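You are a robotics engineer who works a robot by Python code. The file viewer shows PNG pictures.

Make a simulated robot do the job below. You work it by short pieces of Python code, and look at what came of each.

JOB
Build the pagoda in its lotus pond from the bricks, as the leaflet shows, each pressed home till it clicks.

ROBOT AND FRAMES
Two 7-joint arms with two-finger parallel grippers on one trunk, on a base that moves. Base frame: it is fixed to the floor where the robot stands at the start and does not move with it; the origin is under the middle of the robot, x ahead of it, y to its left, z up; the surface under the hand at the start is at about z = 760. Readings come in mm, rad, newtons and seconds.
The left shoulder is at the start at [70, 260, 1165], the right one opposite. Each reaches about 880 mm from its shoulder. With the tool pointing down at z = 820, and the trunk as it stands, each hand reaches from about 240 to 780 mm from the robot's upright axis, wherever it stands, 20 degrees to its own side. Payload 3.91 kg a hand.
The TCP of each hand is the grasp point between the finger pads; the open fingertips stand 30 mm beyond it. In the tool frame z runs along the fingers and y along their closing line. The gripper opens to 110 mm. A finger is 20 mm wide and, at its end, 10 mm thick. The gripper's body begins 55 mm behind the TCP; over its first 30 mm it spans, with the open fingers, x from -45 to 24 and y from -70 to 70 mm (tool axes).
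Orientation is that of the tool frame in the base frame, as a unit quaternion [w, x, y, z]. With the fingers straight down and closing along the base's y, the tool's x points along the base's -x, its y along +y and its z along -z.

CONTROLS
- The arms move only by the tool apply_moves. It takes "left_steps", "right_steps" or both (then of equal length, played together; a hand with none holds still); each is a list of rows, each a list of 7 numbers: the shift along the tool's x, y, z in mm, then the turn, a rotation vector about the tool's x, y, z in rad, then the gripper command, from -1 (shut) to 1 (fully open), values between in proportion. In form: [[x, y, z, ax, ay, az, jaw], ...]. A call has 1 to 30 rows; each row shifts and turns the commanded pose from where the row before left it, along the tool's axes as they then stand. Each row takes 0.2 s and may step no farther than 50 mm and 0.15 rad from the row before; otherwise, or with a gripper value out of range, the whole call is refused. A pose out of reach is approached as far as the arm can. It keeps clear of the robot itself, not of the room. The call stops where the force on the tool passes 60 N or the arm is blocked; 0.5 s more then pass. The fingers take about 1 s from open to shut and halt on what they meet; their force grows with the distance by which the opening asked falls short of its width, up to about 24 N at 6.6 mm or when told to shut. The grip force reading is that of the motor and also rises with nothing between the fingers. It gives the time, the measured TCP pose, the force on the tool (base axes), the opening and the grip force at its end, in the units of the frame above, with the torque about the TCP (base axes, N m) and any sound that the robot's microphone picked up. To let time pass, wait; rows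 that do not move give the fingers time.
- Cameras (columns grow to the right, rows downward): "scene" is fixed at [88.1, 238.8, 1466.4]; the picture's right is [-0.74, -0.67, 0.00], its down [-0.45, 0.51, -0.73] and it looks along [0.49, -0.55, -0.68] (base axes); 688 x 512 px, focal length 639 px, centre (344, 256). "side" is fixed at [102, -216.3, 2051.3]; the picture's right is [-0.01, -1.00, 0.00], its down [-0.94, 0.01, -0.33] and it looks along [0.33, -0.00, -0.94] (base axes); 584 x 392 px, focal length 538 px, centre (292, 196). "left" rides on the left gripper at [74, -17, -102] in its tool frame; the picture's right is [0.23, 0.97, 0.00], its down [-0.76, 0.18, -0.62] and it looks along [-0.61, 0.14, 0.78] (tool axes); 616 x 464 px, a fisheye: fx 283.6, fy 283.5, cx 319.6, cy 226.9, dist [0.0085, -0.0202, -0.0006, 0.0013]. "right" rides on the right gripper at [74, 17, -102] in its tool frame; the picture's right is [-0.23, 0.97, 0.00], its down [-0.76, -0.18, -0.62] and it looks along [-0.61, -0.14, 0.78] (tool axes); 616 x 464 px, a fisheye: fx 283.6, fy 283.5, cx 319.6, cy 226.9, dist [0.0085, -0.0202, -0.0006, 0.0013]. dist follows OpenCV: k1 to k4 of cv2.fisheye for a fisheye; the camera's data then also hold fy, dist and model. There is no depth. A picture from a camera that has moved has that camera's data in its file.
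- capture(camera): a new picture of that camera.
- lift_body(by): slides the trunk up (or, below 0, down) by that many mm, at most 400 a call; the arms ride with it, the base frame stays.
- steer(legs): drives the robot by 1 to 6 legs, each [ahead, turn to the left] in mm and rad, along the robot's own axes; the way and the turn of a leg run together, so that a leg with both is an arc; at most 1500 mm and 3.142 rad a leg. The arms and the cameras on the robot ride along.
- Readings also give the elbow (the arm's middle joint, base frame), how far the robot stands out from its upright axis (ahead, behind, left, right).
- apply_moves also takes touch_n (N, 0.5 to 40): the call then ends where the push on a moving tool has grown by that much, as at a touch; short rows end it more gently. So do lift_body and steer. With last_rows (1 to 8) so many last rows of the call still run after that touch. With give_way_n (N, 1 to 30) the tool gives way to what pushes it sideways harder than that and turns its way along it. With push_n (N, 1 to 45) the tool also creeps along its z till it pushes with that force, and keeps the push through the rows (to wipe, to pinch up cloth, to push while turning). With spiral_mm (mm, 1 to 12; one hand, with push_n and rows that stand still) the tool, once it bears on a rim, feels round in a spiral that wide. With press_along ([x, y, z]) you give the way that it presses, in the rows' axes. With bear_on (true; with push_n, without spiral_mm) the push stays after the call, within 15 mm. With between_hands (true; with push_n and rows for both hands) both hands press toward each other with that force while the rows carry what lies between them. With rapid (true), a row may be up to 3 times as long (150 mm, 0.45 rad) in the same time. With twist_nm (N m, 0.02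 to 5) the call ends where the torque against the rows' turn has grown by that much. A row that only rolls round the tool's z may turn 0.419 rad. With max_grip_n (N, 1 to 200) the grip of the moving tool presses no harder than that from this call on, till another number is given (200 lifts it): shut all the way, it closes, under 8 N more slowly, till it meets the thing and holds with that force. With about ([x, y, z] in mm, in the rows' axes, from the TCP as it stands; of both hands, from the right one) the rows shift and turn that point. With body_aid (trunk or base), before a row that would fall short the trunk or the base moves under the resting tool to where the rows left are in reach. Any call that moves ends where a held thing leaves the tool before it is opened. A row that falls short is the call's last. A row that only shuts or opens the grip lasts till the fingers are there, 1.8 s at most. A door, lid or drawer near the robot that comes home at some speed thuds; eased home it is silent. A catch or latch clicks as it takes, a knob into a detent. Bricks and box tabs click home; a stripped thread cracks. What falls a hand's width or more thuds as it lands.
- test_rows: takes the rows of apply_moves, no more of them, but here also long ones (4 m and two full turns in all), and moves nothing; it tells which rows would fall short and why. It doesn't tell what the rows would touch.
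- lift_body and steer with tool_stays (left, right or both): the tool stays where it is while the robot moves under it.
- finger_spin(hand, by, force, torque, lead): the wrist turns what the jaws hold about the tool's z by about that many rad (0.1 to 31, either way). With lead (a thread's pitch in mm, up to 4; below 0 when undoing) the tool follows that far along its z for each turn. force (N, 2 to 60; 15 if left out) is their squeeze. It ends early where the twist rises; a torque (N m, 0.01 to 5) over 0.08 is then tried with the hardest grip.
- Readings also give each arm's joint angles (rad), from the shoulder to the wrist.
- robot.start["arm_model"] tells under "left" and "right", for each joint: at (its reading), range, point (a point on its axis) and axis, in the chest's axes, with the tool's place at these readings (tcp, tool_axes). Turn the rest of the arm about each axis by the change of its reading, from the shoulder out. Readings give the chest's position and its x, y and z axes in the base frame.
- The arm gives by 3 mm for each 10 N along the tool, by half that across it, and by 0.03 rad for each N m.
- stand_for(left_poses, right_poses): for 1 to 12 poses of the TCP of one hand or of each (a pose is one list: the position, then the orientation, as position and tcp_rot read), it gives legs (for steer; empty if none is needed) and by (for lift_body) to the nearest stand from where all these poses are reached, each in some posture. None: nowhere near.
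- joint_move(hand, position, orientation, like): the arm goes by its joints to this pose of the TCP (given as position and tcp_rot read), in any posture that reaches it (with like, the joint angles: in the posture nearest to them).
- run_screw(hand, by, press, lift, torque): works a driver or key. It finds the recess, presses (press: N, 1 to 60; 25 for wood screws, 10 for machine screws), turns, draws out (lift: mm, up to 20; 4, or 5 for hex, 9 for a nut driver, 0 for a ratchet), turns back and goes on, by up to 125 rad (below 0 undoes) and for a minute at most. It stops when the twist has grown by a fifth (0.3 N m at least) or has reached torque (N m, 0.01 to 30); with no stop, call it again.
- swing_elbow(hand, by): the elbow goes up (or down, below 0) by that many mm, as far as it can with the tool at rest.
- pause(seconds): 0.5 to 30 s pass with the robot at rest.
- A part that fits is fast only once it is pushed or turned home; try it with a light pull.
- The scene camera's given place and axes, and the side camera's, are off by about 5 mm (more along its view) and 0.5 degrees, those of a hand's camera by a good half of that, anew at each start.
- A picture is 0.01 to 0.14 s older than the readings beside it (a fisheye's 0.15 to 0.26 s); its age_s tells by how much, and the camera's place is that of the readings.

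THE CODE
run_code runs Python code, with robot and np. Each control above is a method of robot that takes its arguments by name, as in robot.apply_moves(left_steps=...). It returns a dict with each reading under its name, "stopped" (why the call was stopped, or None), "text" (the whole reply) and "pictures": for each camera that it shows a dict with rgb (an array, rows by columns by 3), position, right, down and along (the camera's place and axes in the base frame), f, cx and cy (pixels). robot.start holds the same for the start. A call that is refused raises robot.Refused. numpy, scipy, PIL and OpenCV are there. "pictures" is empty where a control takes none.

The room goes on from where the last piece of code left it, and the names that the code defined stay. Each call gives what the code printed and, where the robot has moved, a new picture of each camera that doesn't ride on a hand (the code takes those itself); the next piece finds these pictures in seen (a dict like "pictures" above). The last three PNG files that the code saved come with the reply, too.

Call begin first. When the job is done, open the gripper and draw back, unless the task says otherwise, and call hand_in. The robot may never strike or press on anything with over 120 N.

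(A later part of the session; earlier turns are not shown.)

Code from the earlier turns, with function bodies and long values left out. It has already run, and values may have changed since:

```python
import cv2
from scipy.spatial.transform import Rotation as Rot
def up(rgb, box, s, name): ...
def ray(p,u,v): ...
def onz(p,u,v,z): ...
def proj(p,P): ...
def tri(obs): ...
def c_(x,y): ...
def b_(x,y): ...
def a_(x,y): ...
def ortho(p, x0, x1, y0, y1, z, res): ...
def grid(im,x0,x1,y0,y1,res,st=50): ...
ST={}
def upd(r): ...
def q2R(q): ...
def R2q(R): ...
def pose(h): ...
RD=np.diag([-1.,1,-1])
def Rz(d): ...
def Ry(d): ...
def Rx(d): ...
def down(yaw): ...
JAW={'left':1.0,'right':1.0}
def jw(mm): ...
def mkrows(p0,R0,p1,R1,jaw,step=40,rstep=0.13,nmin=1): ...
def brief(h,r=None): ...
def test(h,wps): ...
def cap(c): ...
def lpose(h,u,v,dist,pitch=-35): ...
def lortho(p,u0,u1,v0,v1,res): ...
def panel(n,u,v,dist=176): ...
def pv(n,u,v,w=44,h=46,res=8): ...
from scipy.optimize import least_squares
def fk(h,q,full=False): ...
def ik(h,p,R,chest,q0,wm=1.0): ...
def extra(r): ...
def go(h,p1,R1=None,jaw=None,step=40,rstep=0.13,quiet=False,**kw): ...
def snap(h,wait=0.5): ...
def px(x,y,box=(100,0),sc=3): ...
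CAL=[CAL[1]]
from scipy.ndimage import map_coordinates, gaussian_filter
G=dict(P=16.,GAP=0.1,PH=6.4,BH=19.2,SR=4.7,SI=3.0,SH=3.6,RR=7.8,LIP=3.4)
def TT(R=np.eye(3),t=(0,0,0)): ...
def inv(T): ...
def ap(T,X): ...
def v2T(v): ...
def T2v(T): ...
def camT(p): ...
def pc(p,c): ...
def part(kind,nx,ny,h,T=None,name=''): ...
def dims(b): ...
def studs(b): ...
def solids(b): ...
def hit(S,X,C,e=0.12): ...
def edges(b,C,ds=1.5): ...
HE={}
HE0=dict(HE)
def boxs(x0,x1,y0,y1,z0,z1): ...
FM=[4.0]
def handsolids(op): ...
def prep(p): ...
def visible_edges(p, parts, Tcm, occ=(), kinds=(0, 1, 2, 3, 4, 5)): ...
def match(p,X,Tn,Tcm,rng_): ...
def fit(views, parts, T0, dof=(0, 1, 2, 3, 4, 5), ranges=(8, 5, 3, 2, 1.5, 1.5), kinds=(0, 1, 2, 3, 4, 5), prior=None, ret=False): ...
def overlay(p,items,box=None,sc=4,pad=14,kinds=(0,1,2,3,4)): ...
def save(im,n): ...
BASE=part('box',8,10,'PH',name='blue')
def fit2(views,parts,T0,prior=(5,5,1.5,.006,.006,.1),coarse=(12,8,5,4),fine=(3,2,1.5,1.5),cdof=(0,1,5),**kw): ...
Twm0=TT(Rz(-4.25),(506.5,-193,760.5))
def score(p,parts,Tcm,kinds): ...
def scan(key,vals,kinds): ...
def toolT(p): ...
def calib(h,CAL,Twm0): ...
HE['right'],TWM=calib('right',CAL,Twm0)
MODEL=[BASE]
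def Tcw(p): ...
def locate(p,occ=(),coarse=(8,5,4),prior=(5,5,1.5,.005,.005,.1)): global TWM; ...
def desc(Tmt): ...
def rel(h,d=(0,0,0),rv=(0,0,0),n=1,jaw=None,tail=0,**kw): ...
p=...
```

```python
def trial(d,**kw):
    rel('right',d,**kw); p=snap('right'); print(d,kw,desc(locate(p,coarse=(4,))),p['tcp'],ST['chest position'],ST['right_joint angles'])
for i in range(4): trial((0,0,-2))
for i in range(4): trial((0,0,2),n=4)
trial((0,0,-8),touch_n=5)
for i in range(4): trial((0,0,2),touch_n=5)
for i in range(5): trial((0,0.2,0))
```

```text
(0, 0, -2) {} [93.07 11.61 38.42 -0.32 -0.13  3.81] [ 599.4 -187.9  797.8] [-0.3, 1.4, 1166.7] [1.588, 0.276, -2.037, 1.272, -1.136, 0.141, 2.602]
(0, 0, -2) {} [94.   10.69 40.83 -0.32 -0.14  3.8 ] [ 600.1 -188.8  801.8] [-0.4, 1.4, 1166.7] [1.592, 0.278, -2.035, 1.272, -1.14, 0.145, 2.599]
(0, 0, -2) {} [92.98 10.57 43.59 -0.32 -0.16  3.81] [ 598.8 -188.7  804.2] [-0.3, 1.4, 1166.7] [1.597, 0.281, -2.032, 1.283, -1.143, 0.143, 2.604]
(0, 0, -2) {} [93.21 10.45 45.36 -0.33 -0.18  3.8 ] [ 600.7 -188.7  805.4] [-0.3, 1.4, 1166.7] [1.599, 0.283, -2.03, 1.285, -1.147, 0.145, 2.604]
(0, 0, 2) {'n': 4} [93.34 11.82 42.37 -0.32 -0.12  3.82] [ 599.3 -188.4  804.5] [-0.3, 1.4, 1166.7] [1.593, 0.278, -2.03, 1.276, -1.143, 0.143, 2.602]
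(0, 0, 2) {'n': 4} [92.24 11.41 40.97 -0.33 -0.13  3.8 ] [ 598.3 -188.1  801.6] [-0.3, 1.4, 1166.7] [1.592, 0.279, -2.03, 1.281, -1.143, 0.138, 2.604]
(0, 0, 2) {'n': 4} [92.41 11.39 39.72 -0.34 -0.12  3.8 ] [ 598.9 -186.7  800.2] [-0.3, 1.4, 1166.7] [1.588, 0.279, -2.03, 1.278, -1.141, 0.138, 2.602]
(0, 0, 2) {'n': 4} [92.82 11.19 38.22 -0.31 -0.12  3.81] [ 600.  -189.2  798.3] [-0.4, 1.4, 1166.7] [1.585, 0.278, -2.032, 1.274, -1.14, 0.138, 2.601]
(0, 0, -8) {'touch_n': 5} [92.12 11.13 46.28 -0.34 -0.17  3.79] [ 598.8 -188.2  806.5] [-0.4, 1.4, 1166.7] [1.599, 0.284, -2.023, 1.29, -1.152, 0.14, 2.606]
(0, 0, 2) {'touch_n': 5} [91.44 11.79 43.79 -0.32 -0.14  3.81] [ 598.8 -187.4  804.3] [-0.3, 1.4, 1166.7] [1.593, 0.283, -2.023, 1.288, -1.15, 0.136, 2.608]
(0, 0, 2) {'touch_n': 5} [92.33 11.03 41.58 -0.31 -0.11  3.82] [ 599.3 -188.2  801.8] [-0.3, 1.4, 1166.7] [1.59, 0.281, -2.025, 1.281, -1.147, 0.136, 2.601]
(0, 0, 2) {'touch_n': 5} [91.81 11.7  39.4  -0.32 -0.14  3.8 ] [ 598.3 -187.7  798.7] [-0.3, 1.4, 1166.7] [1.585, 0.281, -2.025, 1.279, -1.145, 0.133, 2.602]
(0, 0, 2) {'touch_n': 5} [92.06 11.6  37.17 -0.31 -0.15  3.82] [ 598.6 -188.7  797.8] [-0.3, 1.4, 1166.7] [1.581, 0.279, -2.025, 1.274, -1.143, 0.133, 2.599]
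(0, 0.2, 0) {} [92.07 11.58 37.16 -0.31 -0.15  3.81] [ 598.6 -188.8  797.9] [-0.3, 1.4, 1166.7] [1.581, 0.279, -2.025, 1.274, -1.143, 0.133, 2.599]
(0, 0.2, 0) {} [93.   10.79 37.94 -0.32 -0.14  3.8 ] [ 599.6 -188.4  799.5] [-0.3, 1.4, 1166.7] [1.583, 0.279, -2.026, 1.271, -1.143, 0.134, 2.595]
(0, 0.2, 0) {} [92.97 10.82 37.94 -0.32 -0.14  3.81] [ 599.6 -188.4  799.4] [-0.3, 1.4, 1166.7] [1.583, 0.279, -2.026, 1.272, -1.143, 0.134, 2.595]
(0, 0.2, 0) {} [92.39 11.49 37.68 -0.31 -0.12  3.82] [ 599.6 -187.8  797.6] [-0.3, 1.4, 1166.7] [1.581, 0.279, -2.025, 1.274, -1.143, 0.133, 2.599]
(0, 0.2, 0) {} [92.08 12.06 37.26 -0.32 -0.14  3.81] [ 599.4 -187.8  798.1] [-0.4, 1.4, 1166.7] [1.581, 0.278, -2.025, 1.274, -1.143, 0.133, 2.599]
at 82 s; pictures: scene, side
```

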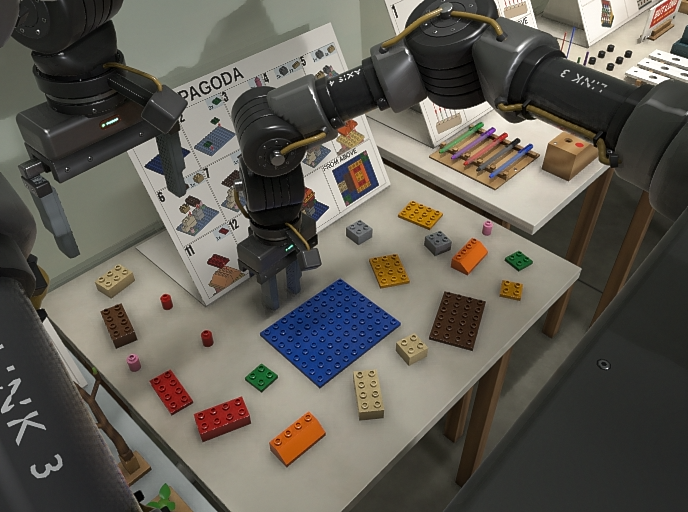

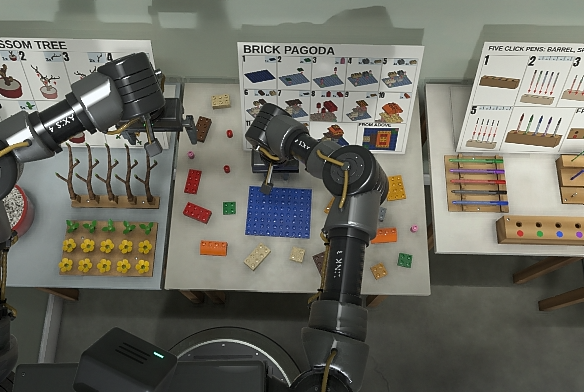

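```python
r=rel('right',(0,0,12),n=12,touch_n=3); brief('right')
upd(robot.pause(seconds=1)); print(ST['right_mean force'])
p=snap('right'); print(desc(locate(p,coarse=(4,))),p['tcp']); PT=p
for i in range(3):
    rel('right',(0,0,0.8)); p=snap('right',1.0); print(desc(locate(p,coarse=(4,))),p['tcp'],ST['right_mean force'])
rel('right',(0,0,-6)); p=snap('right',1.0); print(desc(locate(p,coarse=(4,))),p['tcp'],ST['right_mean force'])
def toolpts(p,X,box,sc=7):
    im=cv2.resize(p['rgb'][box[1]:box[3],box[0]:box[2]],None,fx=sc,fy=sc,interpolation=cv2.INTER_CUBIC)
    a=pc(p,ap(inv(HE[p['h']]),X))
    for u,v in (a-[box[0],box[1]]+.5)*sc-.5: cv2.circle(im,(int(round(u)),int(round(v))),2,(255,255,0),-1)
    return im
o=p['open']/2
X=[(x,sg*y,z) for x in(-10,10) for sg in(1,-1) for y in (o,) for z in np.arange(-30,31,5)]+[(10,sg*(o+10),30) for sg in(1,-1)]
save(toolpts(p,X,(230,140,440,300)),'a.png')
```

```text
>> stopped in row 10 (right hand): the force on the tool changed by as much as was asked; the commanded pose now lies on the row's line, as far along as the tool got
right t 84.7 p [ 599.4 -187.1  791. ] rpy [-0.23 -0.12 -0.23] F [-0.8, -0.4, 0.6] T [0.05, 0.01, 0.01] open 33.3 gf 0.1 stop stopped in row 10 (right hand): the force on the tool changed by as much as was asked; the commanded pose now lies on the row's line, as far along as the tool got {}
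[-0.32, -0.01, 0.79]
[93.23 11.51 29.82 -0.29 -0.11  3.84] [ 599.4 -187.   791. ]
[93.13 11.65 29.81 -0.3  -0.23  3.76] [ 599.3 -186.9  791. ] [0.84, -1.41, 2.92]
[93.14 11.67 29.76 -0.25 -0.22  3.75] [ 599.3 -186.9  791. ] [0.87, -2.16, 4.91]
[93.13 11.67 29.76 -0.26 -0.22  3.75] [ 599.3 -186.9  791. ] [0.88, -1.82, 4.73]
[92.27 11.76 33.16 -0.32 -0.16  3.81] [ 599.3 -187.5  792.7] [-0.11, 0.22, -0.2]
at 92 s; pictures: scene, side, a.png
```

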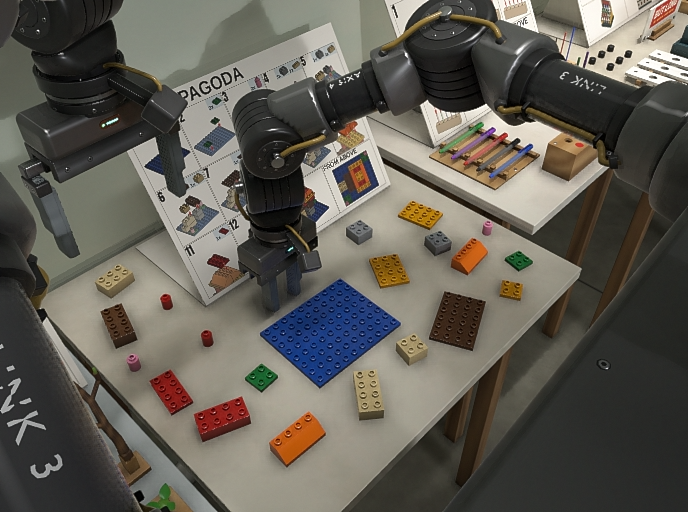

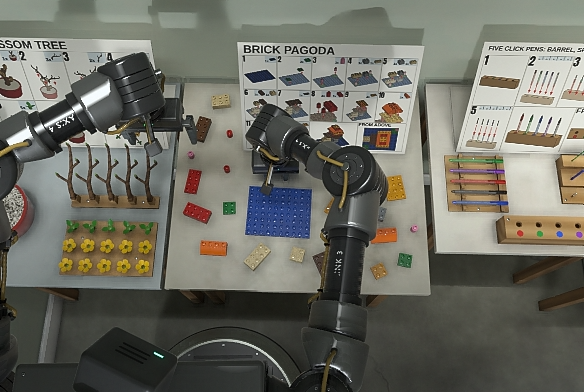

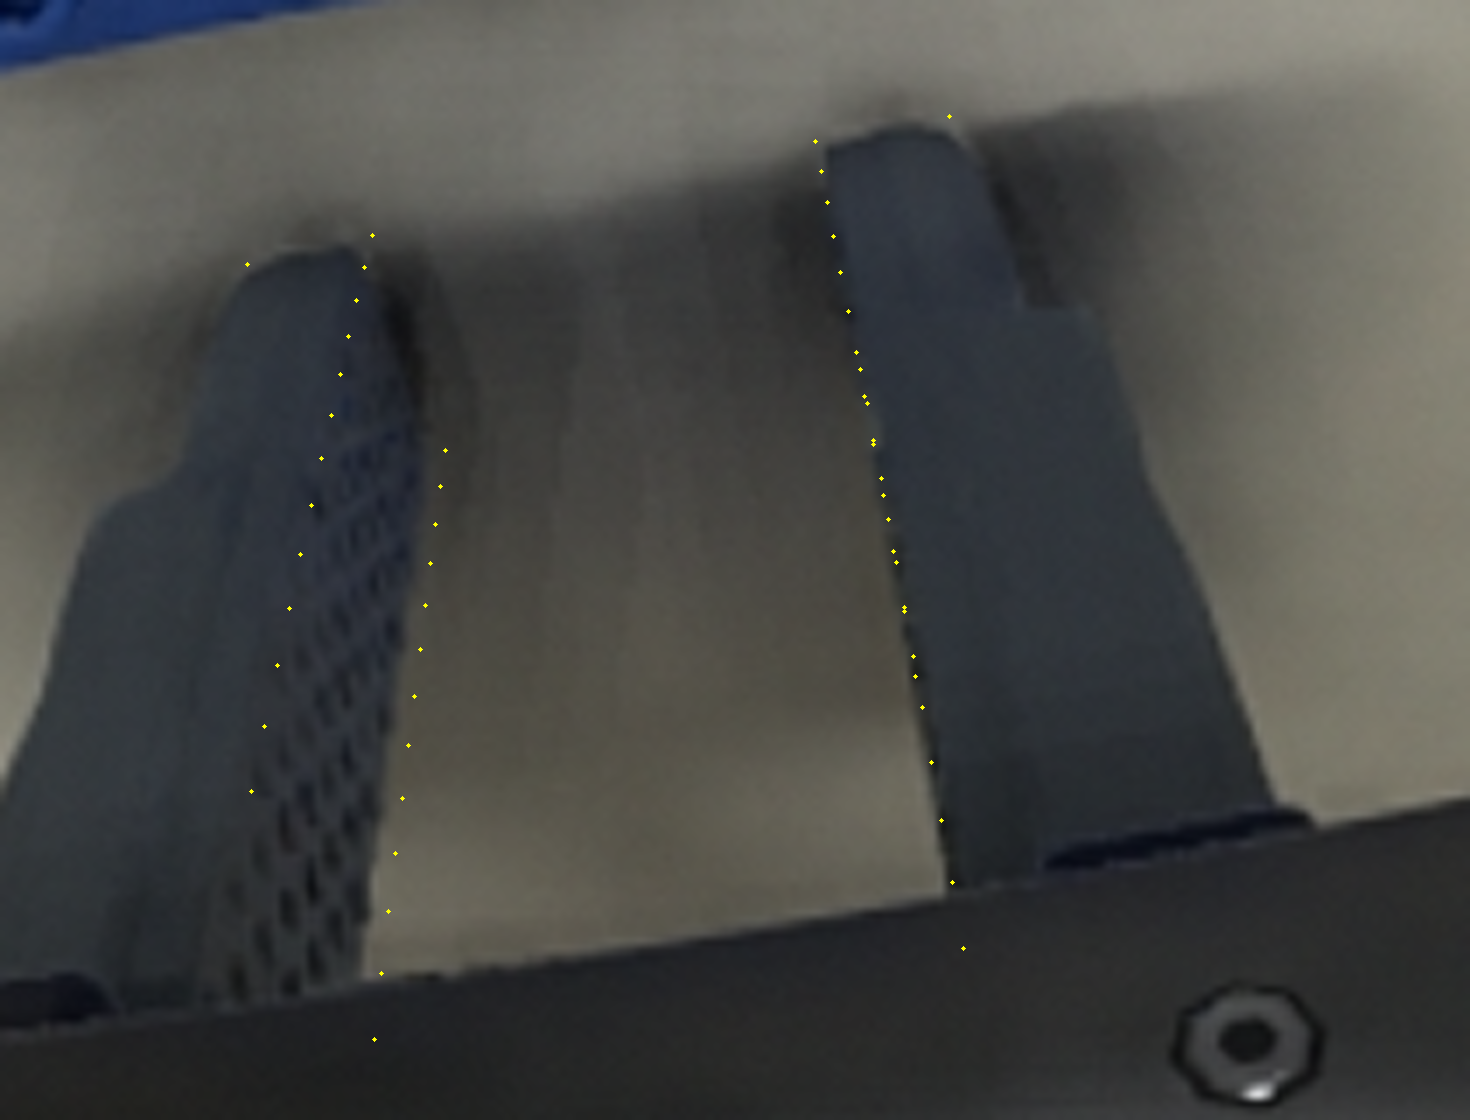

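```python
TZ=760.2
LOOSE={}
def add(n,kind,nx,ny,hk,x,y,yaw): LOOSE[n]=dict(b=part(kind,nx,ny,hk,name=n),T=TT(Rz(yaw),(x,y,TZ)))
add('greenA','box',2,2,'PH',516,-68,0); add('greenB','box',2,2,'PH',378,-496,-7)
add('pinkA','round',1,1,'BH',660,34,0); add('pinkB','round',1,1,'BH',458,-524,0)
add('tan24','box',2,4,'BH',390,-140,48); add('tan23','box',2,3,'BH',817,-37,5); add('tan22','box',2,2,'BH',394,-236,-13)
add('greyA','box',2,2,'BH',611,-375,-3); add('greyB','box',2,2,'BH',498,-438,-17)
add('brown24','box',4,2,'BH',733,8,-14); add('brownP','box',4,6,'PH',379,-329,22)
add('rrA','round',1,1,'BH',719,-63,0); add('rrB','round',1,1,'BH',620,-59,0)
add('redB','box',4,2,'BH',503,11,67); add('redP','box',4,2,'PH',587,26,-8)
add('yelA','box',3,4,'PH',518,-342,57); add('yelB','box',3,4,'PH',564,-484,99)
add('orA','slope',4,2,'BH',413,-33,-93); add('orB','slope',4,2,'BH',441,-448,-88); add('yel22','box',2,2,'PH',352,-431,24)
def gradmap(p):
    if 'Gx' not in p:
        F=cv2.GaussianBlur(prep(p),(0,0),0.8); p['Gx']=cv2.Sobel(F,cv2.CV_32F,1,0)/8; p['Gy']=cv2.Sobel(F,cv2.CV_32F,0,1)/8
    return p['Gx'],p['Gy']
def coarse(views,parts,T0,rad=8,yaws=(-6,-3,0,3,6),st=1.0):
    best=(-1,None); g=np.arange(-rad,rad+.01,st); off=np.array([(a,b,0) for a in g for b in g])
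    for yw in yaws:
        T=T0@TT(Rz(yw)); tot=np.zeros(len(off)); n_=0
        for p,Tcf,occ in views:
            X,Tn,K,I=visible_edges(p,parts,Tcf@T,occ,(0,1,2,5))
            if len(X)<5: continue
            if len(X)>400: k=np.linspace(0,len(X)-1,400).astype(int); X=X[k];Tn=Tn[k]
            uv=pc(p,ap(Tcf@T,X)); t=pc(p,ap(Tcf@T,X+.2*Tn))-uv; t/=np.linalg.norm(t,axis=1,keepdims=True)+1e-9
            q=pc(p,ap(Tcf@T,X[None]+off[:,None])).astype(np.float32); Gx,Gy=gradmap(p)
            a=cv2.remap(Gx,q[...,0],q[...,1],cv2.INTER_LINEAR); b=cv2.remap(Gy,q[...,0],q[...,1],cv2.INTER_LINEAR)
            v=np.linalg.norm(-a*t[None,:,1,None]+b*t[None,:,0,None],axis=-1); tot+=np.sqrt(v).sum(1); n_+=len(X)
        if n_ and tot.max()/n_>best[0]: best=(tot.max()/n_,T@TT(t=off[tot.argmax()]))
    return best[1]
def xyw(T): return np.r_[T[:3,3],np.degrees(np.arctan2(T[1,0],T[0,0]))].round(2)
def look(n,p,rad=8,others=True):
    L=LOOSE[n]; b=L['b']; rd=b['kind']=='round'; v=[(p,Tcw(p),())]
    T=coarse(v,[b],L['T'],rad,(0,) if rd else (-6,-3,0,3,6))
    if T is None: return None
    T,inf=fit(v,[b],T,dof=(0,1) if rd else (0,1,5),ranges=(3,2,1.5,1.5)); L['T']=T
    return T,inf
go('right',[600,-190,850],down(0),jaw=1.0)
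SV=[]
for P,yaw,names in [((560,-40,850),0,['greenA','redB','redP','rrB']),((440,-90,850),0,['orA','tan24']),((420,-290,850),0,['tan22','brownP']),((420,-460,850),0,['yel22','greenB','orB','pinkB']),((570,-410,850),0,['yelA','yelB','greyA','greyB'])]:
    go('right',P,down(yaw+5)); p=snap('right'); its=[]
    for n in names:
        T,inf=look(n,p); print(n,xyw(T),inf['n'],round(inf['med'],2)); its.append(([LOOSE[n]['b']],Tcw(p)@T,(0,255,255)))
    SV.append(overlay(p,its,box=(130,0,510,270),sc=2.5,kinds=(0,1,2,3)))
save(np.hstack(SV[:2]),'a.png');save(np.hstack(SV[2:4]),'b.png');save(SV[4],'c.png')
```

```text
right t 93.0 p [ 599.  -191.3  850.1] rpy [ 0.34 -0.23 -0.  ] F [0.2, 0.5, -1.3] T [0.0, -0.02, -0.01] open 109.7 gf 0.0 stop None {}
   >> right hand out of reach, approached as far as the arm can: row 3 (row 3: the arm would meet the other arm; short by 14.0 mm and 0.0 rad)
right t 94.0 p [571.2 -89.8 851.1] rpy [-0.12 -0.11  3.32] F [0.3, -0.5, 0.2] T [-0.01, 0.0, 0.0] open 109.7 gf 0.0 stop None {}
greenA [517.51 -66.41 760.2    2.48] 269 0.34
redB [503.38  12.42 760.2   66.76] 465 0.21
redP [589.67  28.63 760.2  -10.67] 254 0.25
rrB [620.55 -58.23 760.2    0.  ] 87 0.65
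   >> right hand out of reach, approached as far as the arm can: row 3 (row 3: joint 5, 7 at its end (1 is at the shoulder); short by 5.0 mm and 0.0 rad)
right t 95.7 p [479.2 -87.4 850.9] rpy [0.23 0.1  4.82] F [0.5, -0.2, 0.7] T [0.01, 0.0, 0.01] open 109.7 gf 0.1 stop None {}
orA [412.67 -31.7  760.2  -94.18] 350 0.26
tan24 [ 390.55 -138.8   760.2    48.44] 398 0.15
right t 98.1 p [ 421.4 -290.4  849.6] rpy [ 0.11 -0.12  4.7 ] F [-0.1, -0.2, 0.7] T [-0.02, 0.03, 0.03] open 109.7 gf 0.1 stop None {}
tan22 [ 394.4  -235.38  760.2   -16.05] 304 0.18
brownP [ 379.97 -328.37  760.2    22.04] 1115 0.27
right t 100.0 p [ 421.3 -462.4  849.8] rpy [ 0.22 -0.13  5.27] F [0.5, -0.4, 0.4] T [-0.02, -0.02, -0.01] open 109.7 gf 0.1 stop None {}
yel22 [ 352.87 -432.6   760.2    24.57] 274 0.55
greenB [ 378.26 -497.64  760.2   -13.93] 276 0.3
orB [ 439.74 -448.67  760.2   -86.53] 327 0.52
pinkB [ 455.57 -525.49  760.2     0.  ] 81 0.31
right t 101.8 p [ 569.4 -404.6  850.1] rpy [-0.1   0.35  5.27] F [-0.3, -0.5, -0.4] T [0.01, -0.03, 0.01] open 109.7 gf 0.1 stop None {}
yelA [ 519.91 -340.68  760.2    56.24] 666 0.21
yelB [ 566.5  -485.6   760.2    97.66] 586 0.22
greyA [ 611.26 -374.05  760.2    -7.36] 242 0.23
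greyB [ 497.06 -439.41  760.2   -19.46] 291 0.25
at 102 s; pictures: scene, side, a.png, b.png, c.png
```

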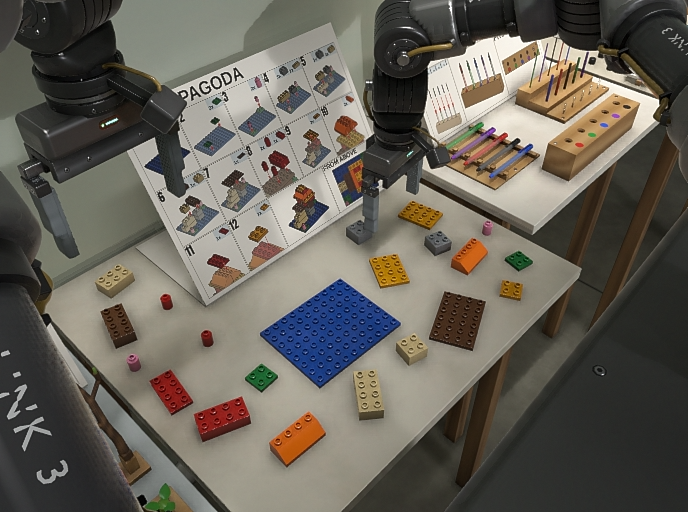

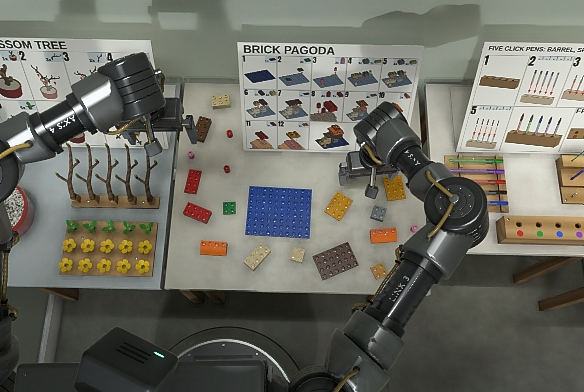

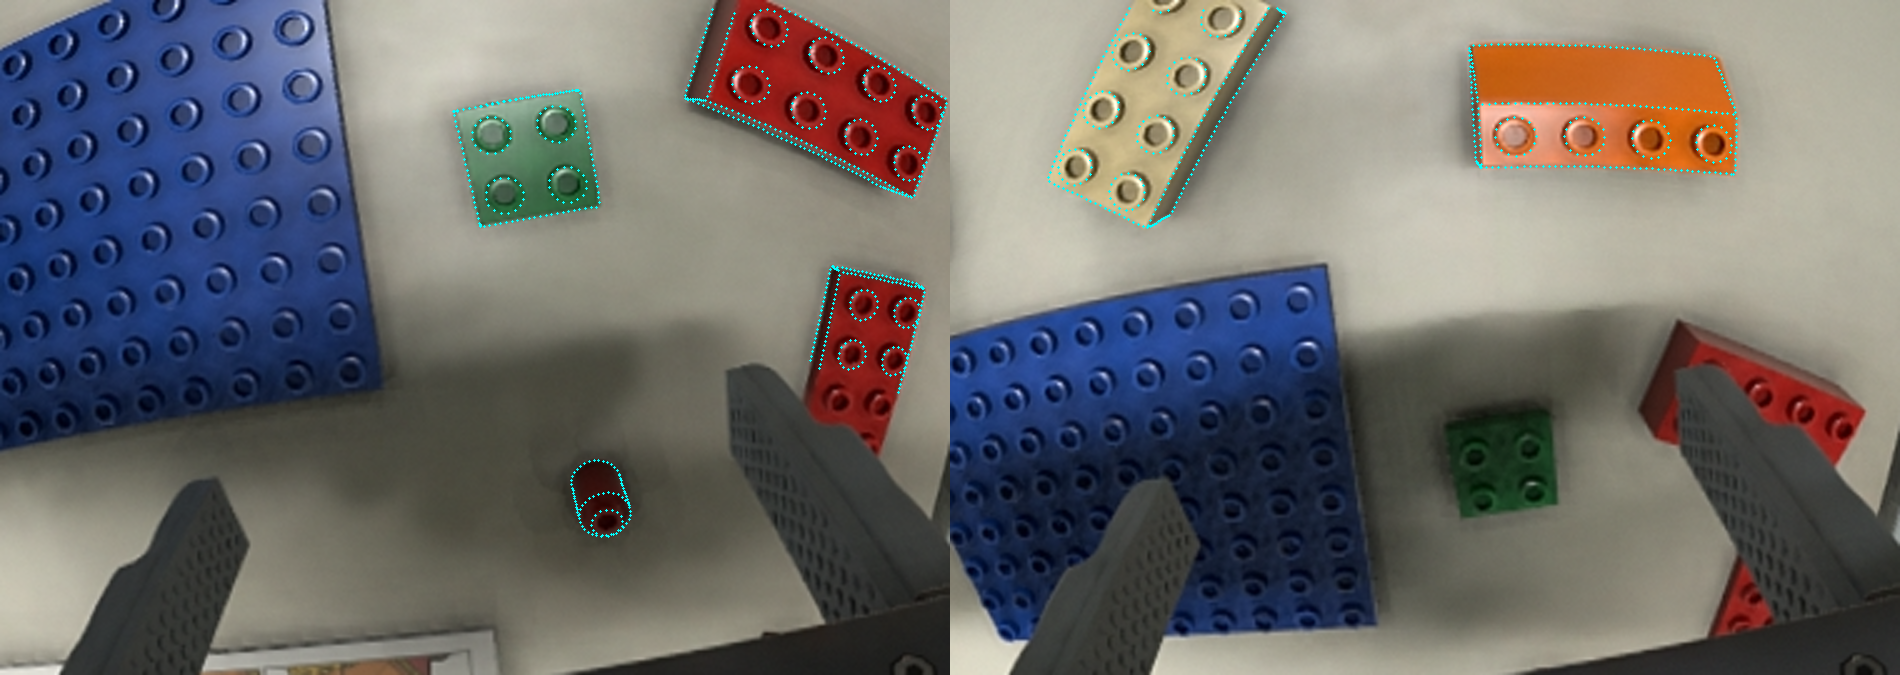

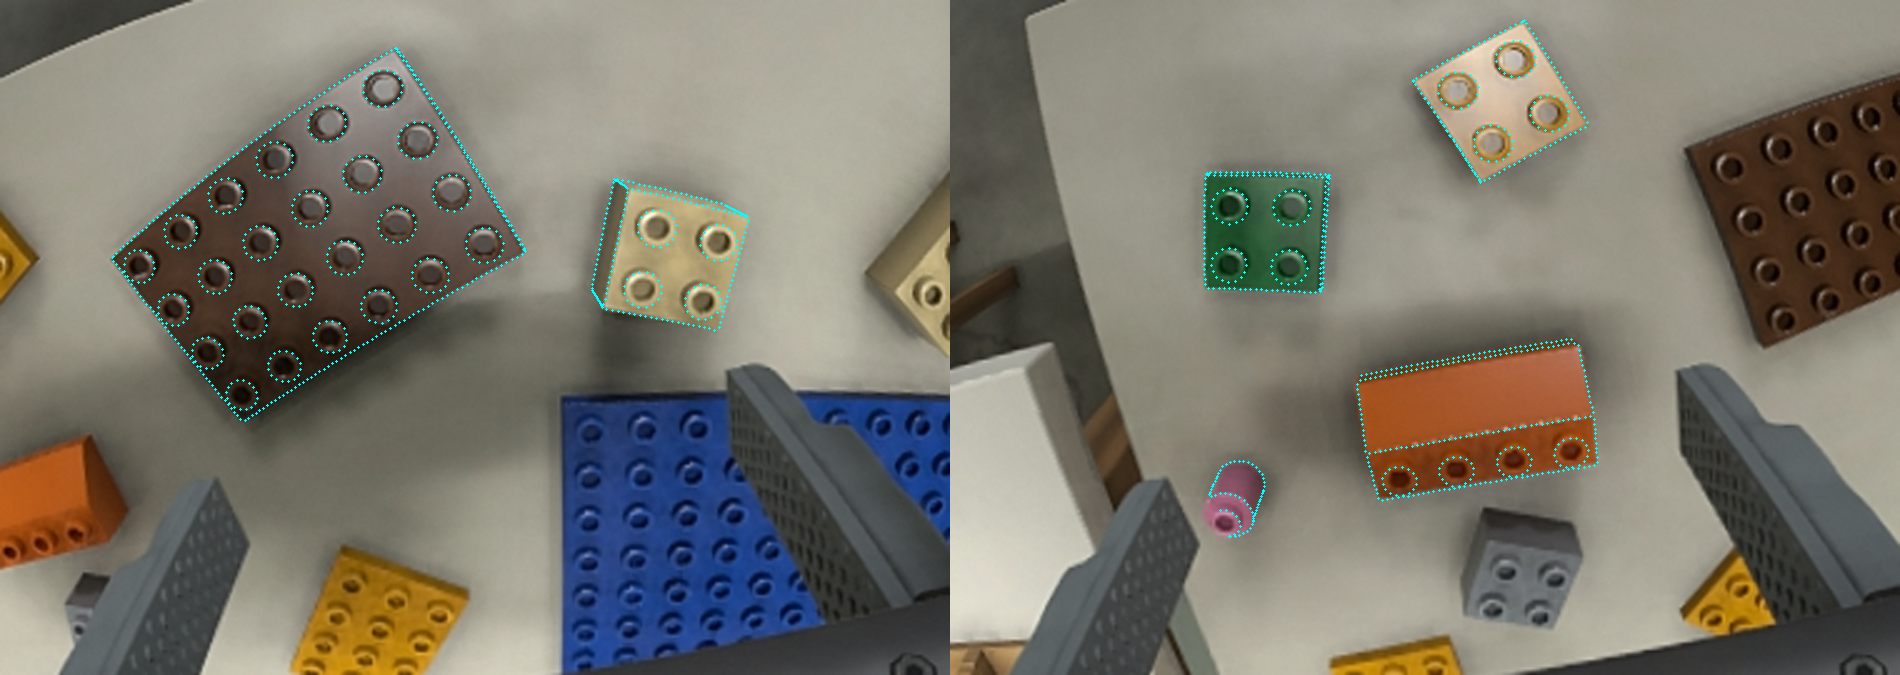

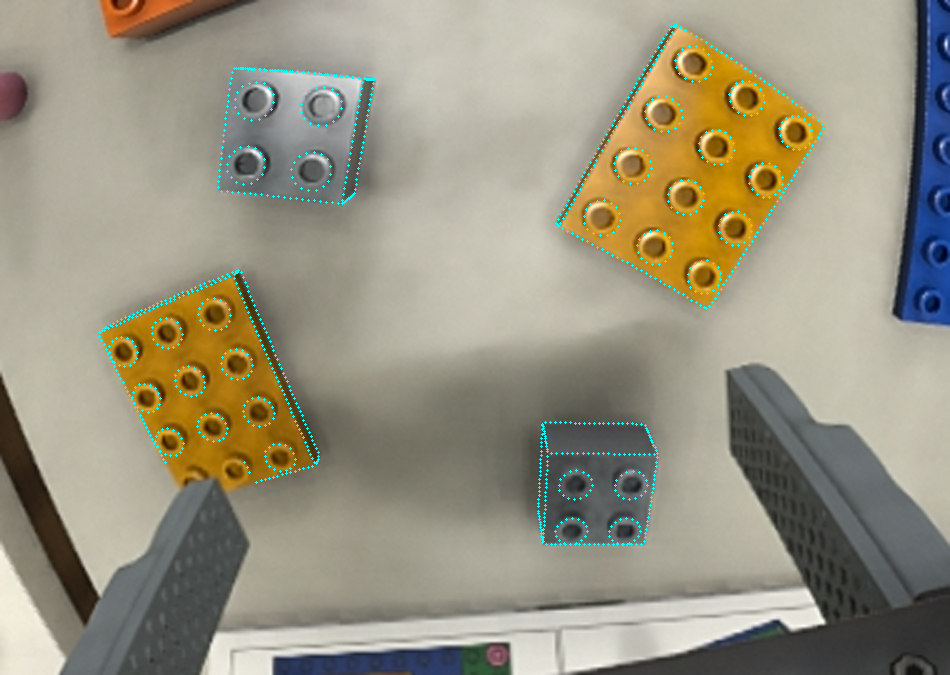

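```python
TIP=29.8; FM[0]=2.0
go('left',[470,190,1110],down(-20))
def yawof(T): return np.degrees(np.arctan2(T[1,0],T[0,0]))
def move_to_T(h,Tcur,Tgoal,step=25,rstep=0.1,nmin=1,rot=True,**kw):
    rows=mkrows(Tcur[:3,3],Tcur[:3,:3],Tgoal[:3,3],Tgoal[:3,:3] if rot else Tcur[:3,:3],JAW[h],step,rstep,nmin)
    r=upd(robot.apply_moves(**{h+'_steps':rows},**kw)); extra(r); return r
def grip_T(n,tyaw,tip,dx=0):
    L=LOOSE[n]; yw=yawof(L['T'])
    if L['b']['kind']!='round': tyaw=yw+90*np.round((tyaw-yw)/90)
    R=down(tyaw); return TT(R,np.r_[L['T'][:2,3],TZ+TIP+tip]+R@[dx,0,0])
def gwidth(n,Tg):
    L=LOOSE[n]; a,c,h=dims(L['b'])
    if L['b']['kind']=='round': return 2*G['RR']
    return 2*(c if abs(Tg[:3,1]@L['T'][:3,1])>.7 else a)
def approach(h,n,tyaw,tip,dx=0,clear=18,zt=850):
    Tg=grip_T(n,tyaw,tip,dx); w=gwidth(n,Tg); JAW[h]=jw(w+clear)
    p0,R0=pose(h)
    if p0[2]<zt-5: go(h,[p0[0],p0[1],zt],quiet=True)
    goy(h,[Tg[0,3],Tg[1,3],max(zt,min(p0[2],zt+40))],toolyaw(Tg[:3,:3]))
    go(h,[Tg[0,3],Tg[1,3],TZ+TIP+32],Tg[:3,:3],quiet=True)
    p=snap(h); T,inf=look(n,p,rad=5); print(n,'seen',xyw(T),inf['n'],round(inf['med'],2))
    Tg=grip_T(n,tyaw,tip,dx); Tg2=Tg.copy(); Tg2[2,3]=TZ+TIP+max(tip,5)
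    move_to_T(h,toolT(p),Tg2,step=10)
    p=snap(h); T,inf=look(n,p,rad=3); print(n,'seen',xyw(T),inf['n'],round(inf['med'],2))
    Tg=grip_T(n,tyaw,tip,dx); e=T2v(inv(toolT(p))@Tg); print('err',e[:3].round(2),np.degrees(e[3:]).round(2)); 
    return p,Tg
def toolyaw(R): return yawof(R@RD.T)
def wrapy(h,y): return (y+45)%360-45 if h=='right' else -((-y+45)%360-45)
def goy(h,p1,yaw,**kw):
    # turn the way that joint 7 allows
    p0,R0=pose(h); y0=wrapy(h,toolyaw(R0)); y1=wrapy(h,yaw); k=int(np.ceil(abs(y1-y0)/150+1e-6))
    for i in range(1,k+1): r=go(h,p0+(np.array(p1)-p0)*i/k,down(y0+(y1-y0)*i/k),quiet=True,**kw)
    return r
p,Tg=approach('right','greenB',76,2.0)
save(overlay(p,[([LOOSE['greenB']['b']],Tcw(p)@LOOSE['greenB']['T'],(0,255,255))],sc=7,pad=40),'a.png')
```

```text
left t 103.8 p [ 471.8  189.5 1106.5] rpy [  0.04  -0.23 -20.15] F [0.2, 0.2, 0.1] T [-0.02, 0.04, 0.01] open 110.0 gf 0.0 stop None {}
greenB seen [ 378.7  -498.63  760.2   -14.03] 272 0.2
greenB seen [ 378.34 -499.17  760.2   -13.87] 271 0.31
err [1.57 0.22 1.15] [ 0.3   0.1  -0.24]
at 109 s; pictures: scene, side, a.png
```

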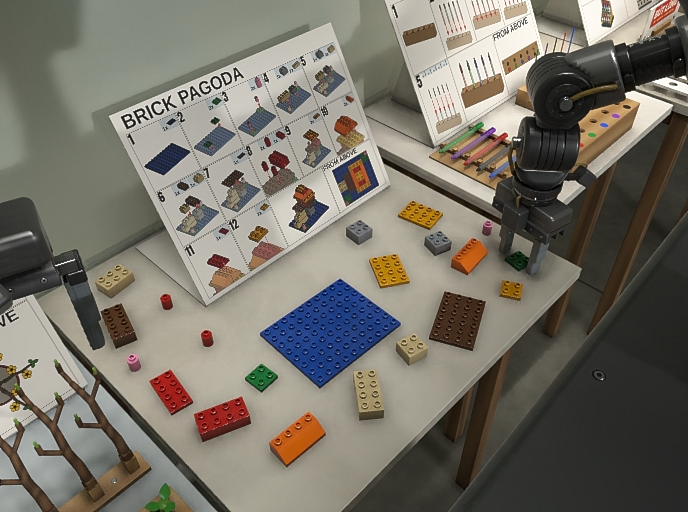

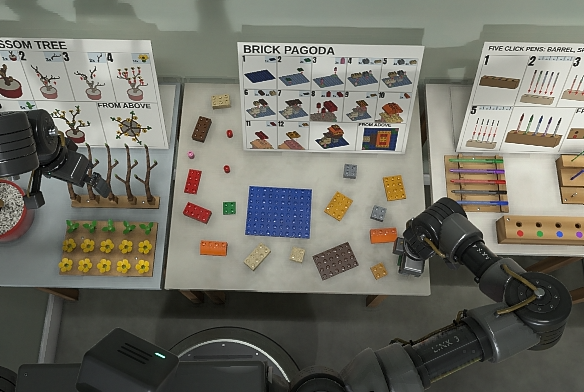

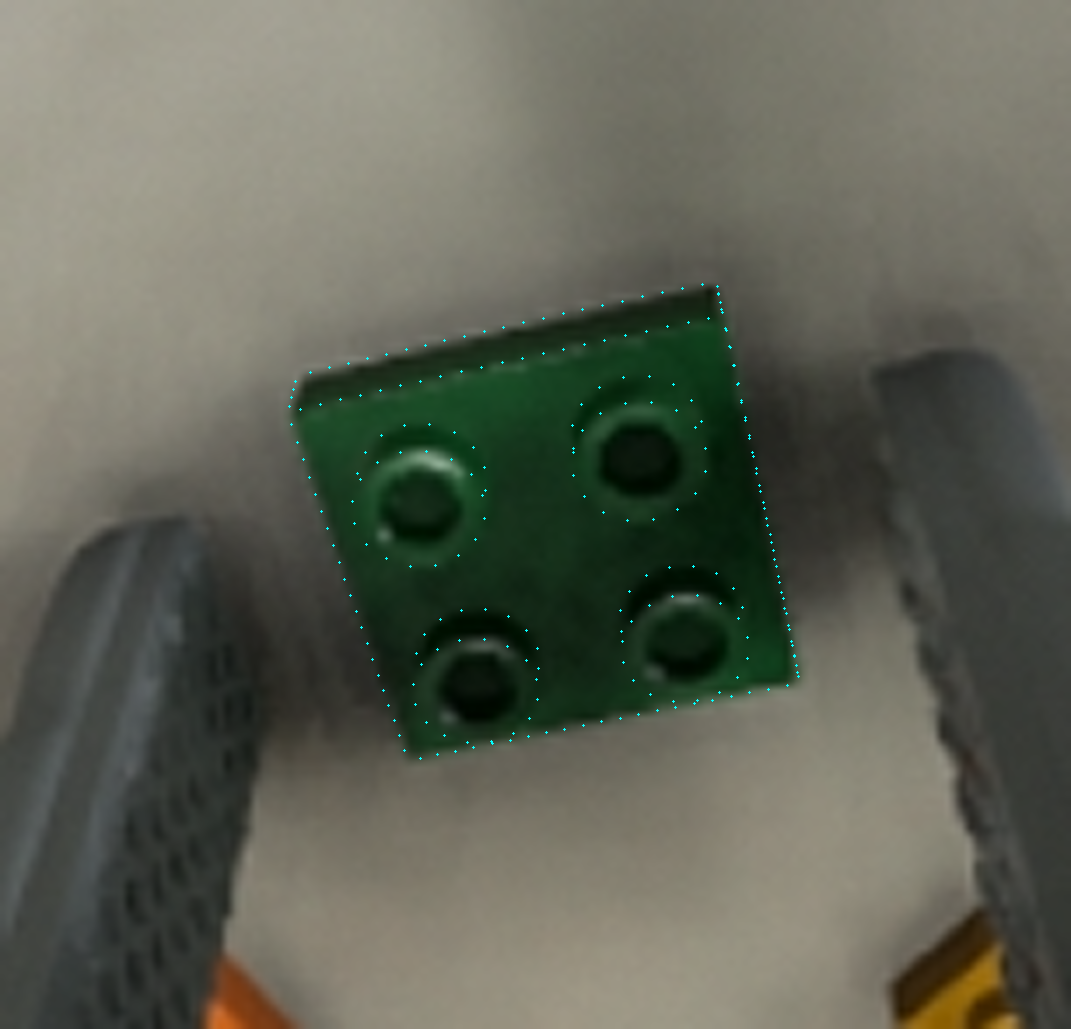

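```python
def heldfit(p,b,Ttb,prior=(3,3,1.5,.02,.02,.1),rad=0,occ=()):
    v=[(p,inv(HE[p['h']]),occ)]; rd=b['kind']=='round'
    if rad: Ttb=coarse(v,[b],Ttb,rad,(0,) if rd else (-2,0,2),st=0.5)
    T,inf=fit(v,[b],Ttb,dof=(0,1,2,3,4) if rd else range(6),ranges=(3,2,1.5,1.5),prior=prior)
    return T,inf
def hdesc(Ttb):
    # part in tool: origin, tilt about tool x,y (deg), yaw
    z=Ttb[:3,2]; return np.r_[Ttb[:3,3],np.degrees(z[1]),np.degrees(-z[0]),(yawof(RD@Ttb[:3,:3])+45)%90-45].round(2)
e=T2v(inv(toolT(p))@Tg)
rel('right',(e[0],e[1],0),e[3:])
rel('right',(0,0,8),n=8,touch_n=2.5); p=snap('right'); print(ST['right_mean force'],p['tcp'])
b=LOOSE['greenB']['b']; look('greenB',p,3); Ttb=inv(toolT(p))@LOOSE['greenB']['T']
T,inf=heldfit(p,b,Ttb,prior=(3,3,3,.005,.005,.1)); print('touch',hdesc(T),inf['med'],inf['sd'].round(3))
rel('right',(0,0,-2.3)); p=snap('right')
T,inf=heldfit(p,b,T,prior=(3,3,3,.005,.005,.1),rad=3); print('up',hdesc(T),inf['med'],p['tcp'])
rel('right',jaw=-1,tail=2); brief('right'); p=snap('right')
T,inf=heldfit(p,b,T,prior=(3,3,3,.05,.05,.1),rad=2); print('shut',hdesc(T),inf['med'],p['tcp'])
rel('right',(0,0,-40),n=4); p=snap('right'); brief('right')
T,inf=heldfit(p,b,T,prior=(3,3,3,.05,.05,.1),rad=2); print('lifted',hdesc(T),inf['med'],inf['sd'].round(3))
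HELD=T
save(overlay(p,[([b],inv(HE['right'])@T,(0,255,255))],sc=8,pad=30),'a.png')
```

```text
>> stopped in row 6 (right hand): the force on the tool changed by as much as was asked; the commanded pose now lies on the row's line, as far along as the tool got
[-0.04, 0.12, 0.64] [ 377.5 -498.4  790.3]
touch [-1.05 -0.28 30.89 -0.08 -0.22 -0.11] 0.23337966420268288 [0.084 0.266 0.456 0.005 0.005 0.006]
up [-2.46 -0.9  33.59 -0.06 -0.3   0.11] 0.22685169861893967 [ 378.  -500.9  793.8]
   >> left_mean force: [-0.18, 0.0, 0.08]
   >> right_mean force: [-0.43, 0.03, 0.03]
right t 114.3 p [ 377.9 -500.5  793.5] rpy [-0.18  0.14 76.51] F [0.4, -0.5, 1.4] T [0.01, -0.02, -0.01] open 31.1 gf 23.7 stop None {}
shut [-2.83 -0.51 33.78  0.29 -1.15 -0.24] 0.2484845332112503 [ 377.9 -500.5  793.5]
right t 116.5 p [ 380.5 -497.4  832.1] rpy [-0.18  0.14 76.51] F [-0.4, 0.4, -0.4] T [-0.01, -0.01, 0.03] open 31.1 gf 24.0 stop None {}
lifted [-2.77 -0.53 33.68  0.3  -0.18 -0.33] 0.29030297323034426 [0.326 0.458 0.748 0.015 0.028 0.015]
at 117 s; pictures: scene, side, a.png
```

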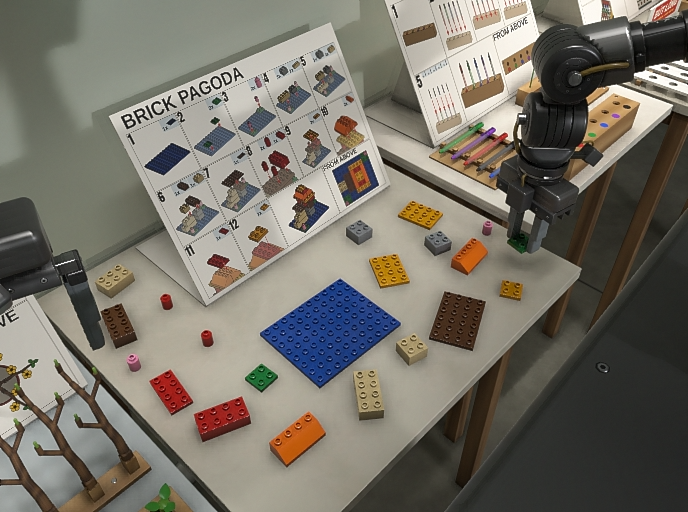

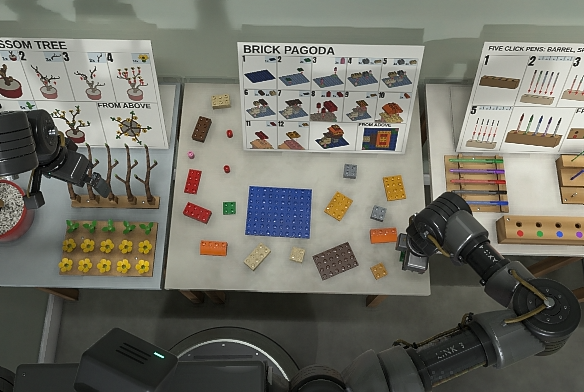

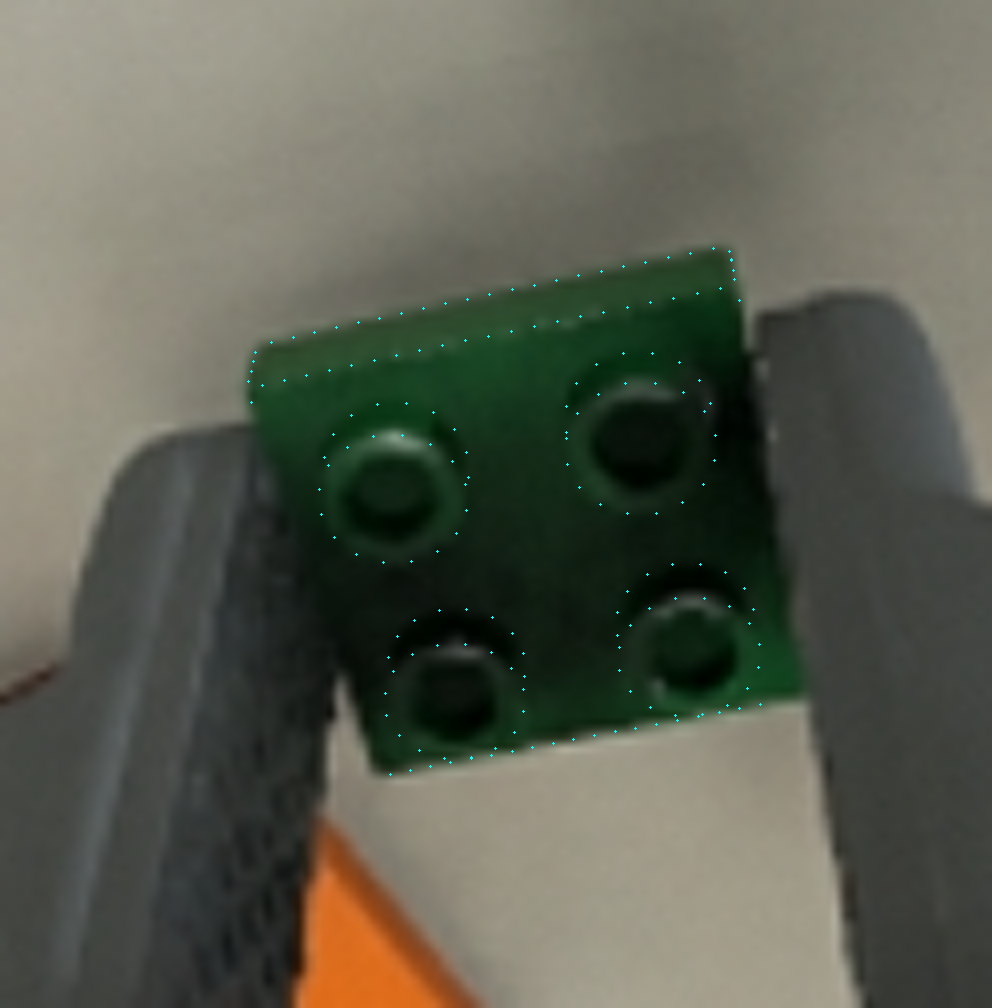

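```python
def along_ray(h,T,z):
    c=HE[h][:3,3]; m=T[:3,3]+T[:3,2]*5; d=m-c; T=T.copy(); T[:3,3]+=d*(z-T[2,3])/d[2]; return T
def level(T):
    yw=yawof(RD@T[:3,:3]); return TT(RD@Rz(yw),T[:3,3])
H=dict(h='right',b=b,T=along_ray('right',level(HELD),32.6),n='greenB')
def refit_held(p,Tcm=None,prior=(1,1,.05,.004,.004,.02)):
    T,inf=heldfit(p,H['b'],H['T'],prior=prior); return T,inf
def target(c,r,z,yaw=0): return TT(Rz(yaw),((r-3.5)*16,(4.5-c)*16,z))
def setgoal(Tmb,tyaw):
    # choose the symmetric twin of the goal that gives the wanted tool yaw (model frame)
    b=H['b']; H['goal0']=Tmb
    if b['kind']=='round':
        yw=toolyaw((Tmb@inv(H['T']))[:3,:3]); H['goal']=Tmb@TT(Rz(tyaw-yw)); return
    opts=[0] if b['kind']=='slope' else ([0,90,180,270] if b['nx']==b['ny'] else [0,180])
    k=min(opts,key=lambda a:abs((toolyaw((Tmb@TT(Rz(a))@inv(H['T']))[:3,:3])-tyaw+180)%360-180))
    H['goal']=Tmb@TT(Rz(k)); print('tool yaw in model',toolyaw((H['goal']@inv(H['T']))[:3,:3]).round(1))
def measure(coarse_=(5,4),wait=0.5,refit=True,show=True):
    global TWM
    h=H['h']; p=snap(h,wait); occ=[(H['b'],inv(HE[h])@H['T'])]
    Tmt=locate(p,occ,coarse=coarse_)
    Ttb=H['T']
    if refit: Ttb,inf=refit_held(p)
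    p['Ttb']=Ttb; E=inv(H['goal0'])@Tmt@Ttb@inv(H['goal'])@H['goal0']
    Rm=H['goal0'][:3,:3]
    p['E']=np.r_[Rm@E[:3,3],np.degrees(Rm@cv2.Rodrigues(E[:3,:3])[0].ravel())]
    W=toolT(p)@inv(Tmt); TWM=TT(Rz(yawof(W)),np.r_[W[:2,3],TZ])
    if show: print('err',p['E'].round(2),'held',hdesc(Ttb),'plate',xyw(W),p['inf'],'F',ST.get(h+'_mean force'))
    return p
def pic(p,box=None,sc=4): 
    its=[(MODEL,p['Tcm'],(255,255,0))]
    if 'Ttb' in p: its.append(([H['b']],inv(HE[p['h']])@p['Ttb'],(0,255,255)))
    return overlay(p,its,box=box or (170,40,490,290),sc=sc,kinds=(0,1,2,3))
def correct(p,dz,off=(0,0),rot=True,**kw):
    Tg=TT(t=(off[0],off[1],dz))@H['goal']@inv(H['T'])
    if H['b']['kind']=='round' or not rot:
        R=p['Tmt'][:3,:3] if not rot else Tg[:3,:3]
        Tg=TT(R,(H['goal'][:3,3]+[off[0],off[1],dz])-R@H['T'][:3,3])
    return move_to_T(H['h'],p['Tmt'],Tg,step=10,**kw)
def carry(dz=28,zt=None,off=(0,0)):
    h=H['h']; Tg=TWM@TT(t=(off[0],off[1],dz))@H['goal']@inv(H['T']); p0,R0=pose(h)
    top=max(b['T'][2,3]+G[b['hk']]+4.5 for b in MODEL)
    zt=zt or max(Tg[2,3],TZ+max(top,25)+H['T'][2,3]+22)
    if p0[2]<zt-3: go(h,[p0[0],p0[1],zt],quiet=True,step=25)
    goy(h,[Tg[0,3],Tg[1,3],zt],toolyaw(Tg[:3,:3]),step=35)
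    if zt>Tg[2,3]+3: go(h,Tg[:3,3],Tg[:3,:3],quiet=True,step=20)
H['T'],inf=heldfit(p,b,H['T'],prior=(1,1,.05,.004,.004,.02)); print(hdesc(H['T']))
setgoal(target(8.5,6.5,6.4),90)
carry()
p=measure((8,5,4)); correct(p,7); p=measure()
save(pic(p),'a.png')
```

```text
[-2.17 -0.36 32.6  -0.    0.04 -0.19]
tool yaw in model 90.2
err [-2.42  1.81 27.25 -0.28  0.06  0.05] held [-2.06 -0.22 32.61 -0.    0.09 -0.13] plate [ 506.15 -192.2   759.94   -4.12] (1300, 0.25) F [-0.19, -0.04, 0.0]
err [ 0.71  1.56  6.23 -0.27  0.03 -0.11] held [-2.14 -0.2  32.6  -0.    0.05 -0.24] plate [ 506.65 -192.22  760.82   -4.11] (1029, 0.27) F [-0.02, 0.32, -0.52]
at 122 s; pictures: scene, side, a.png
```

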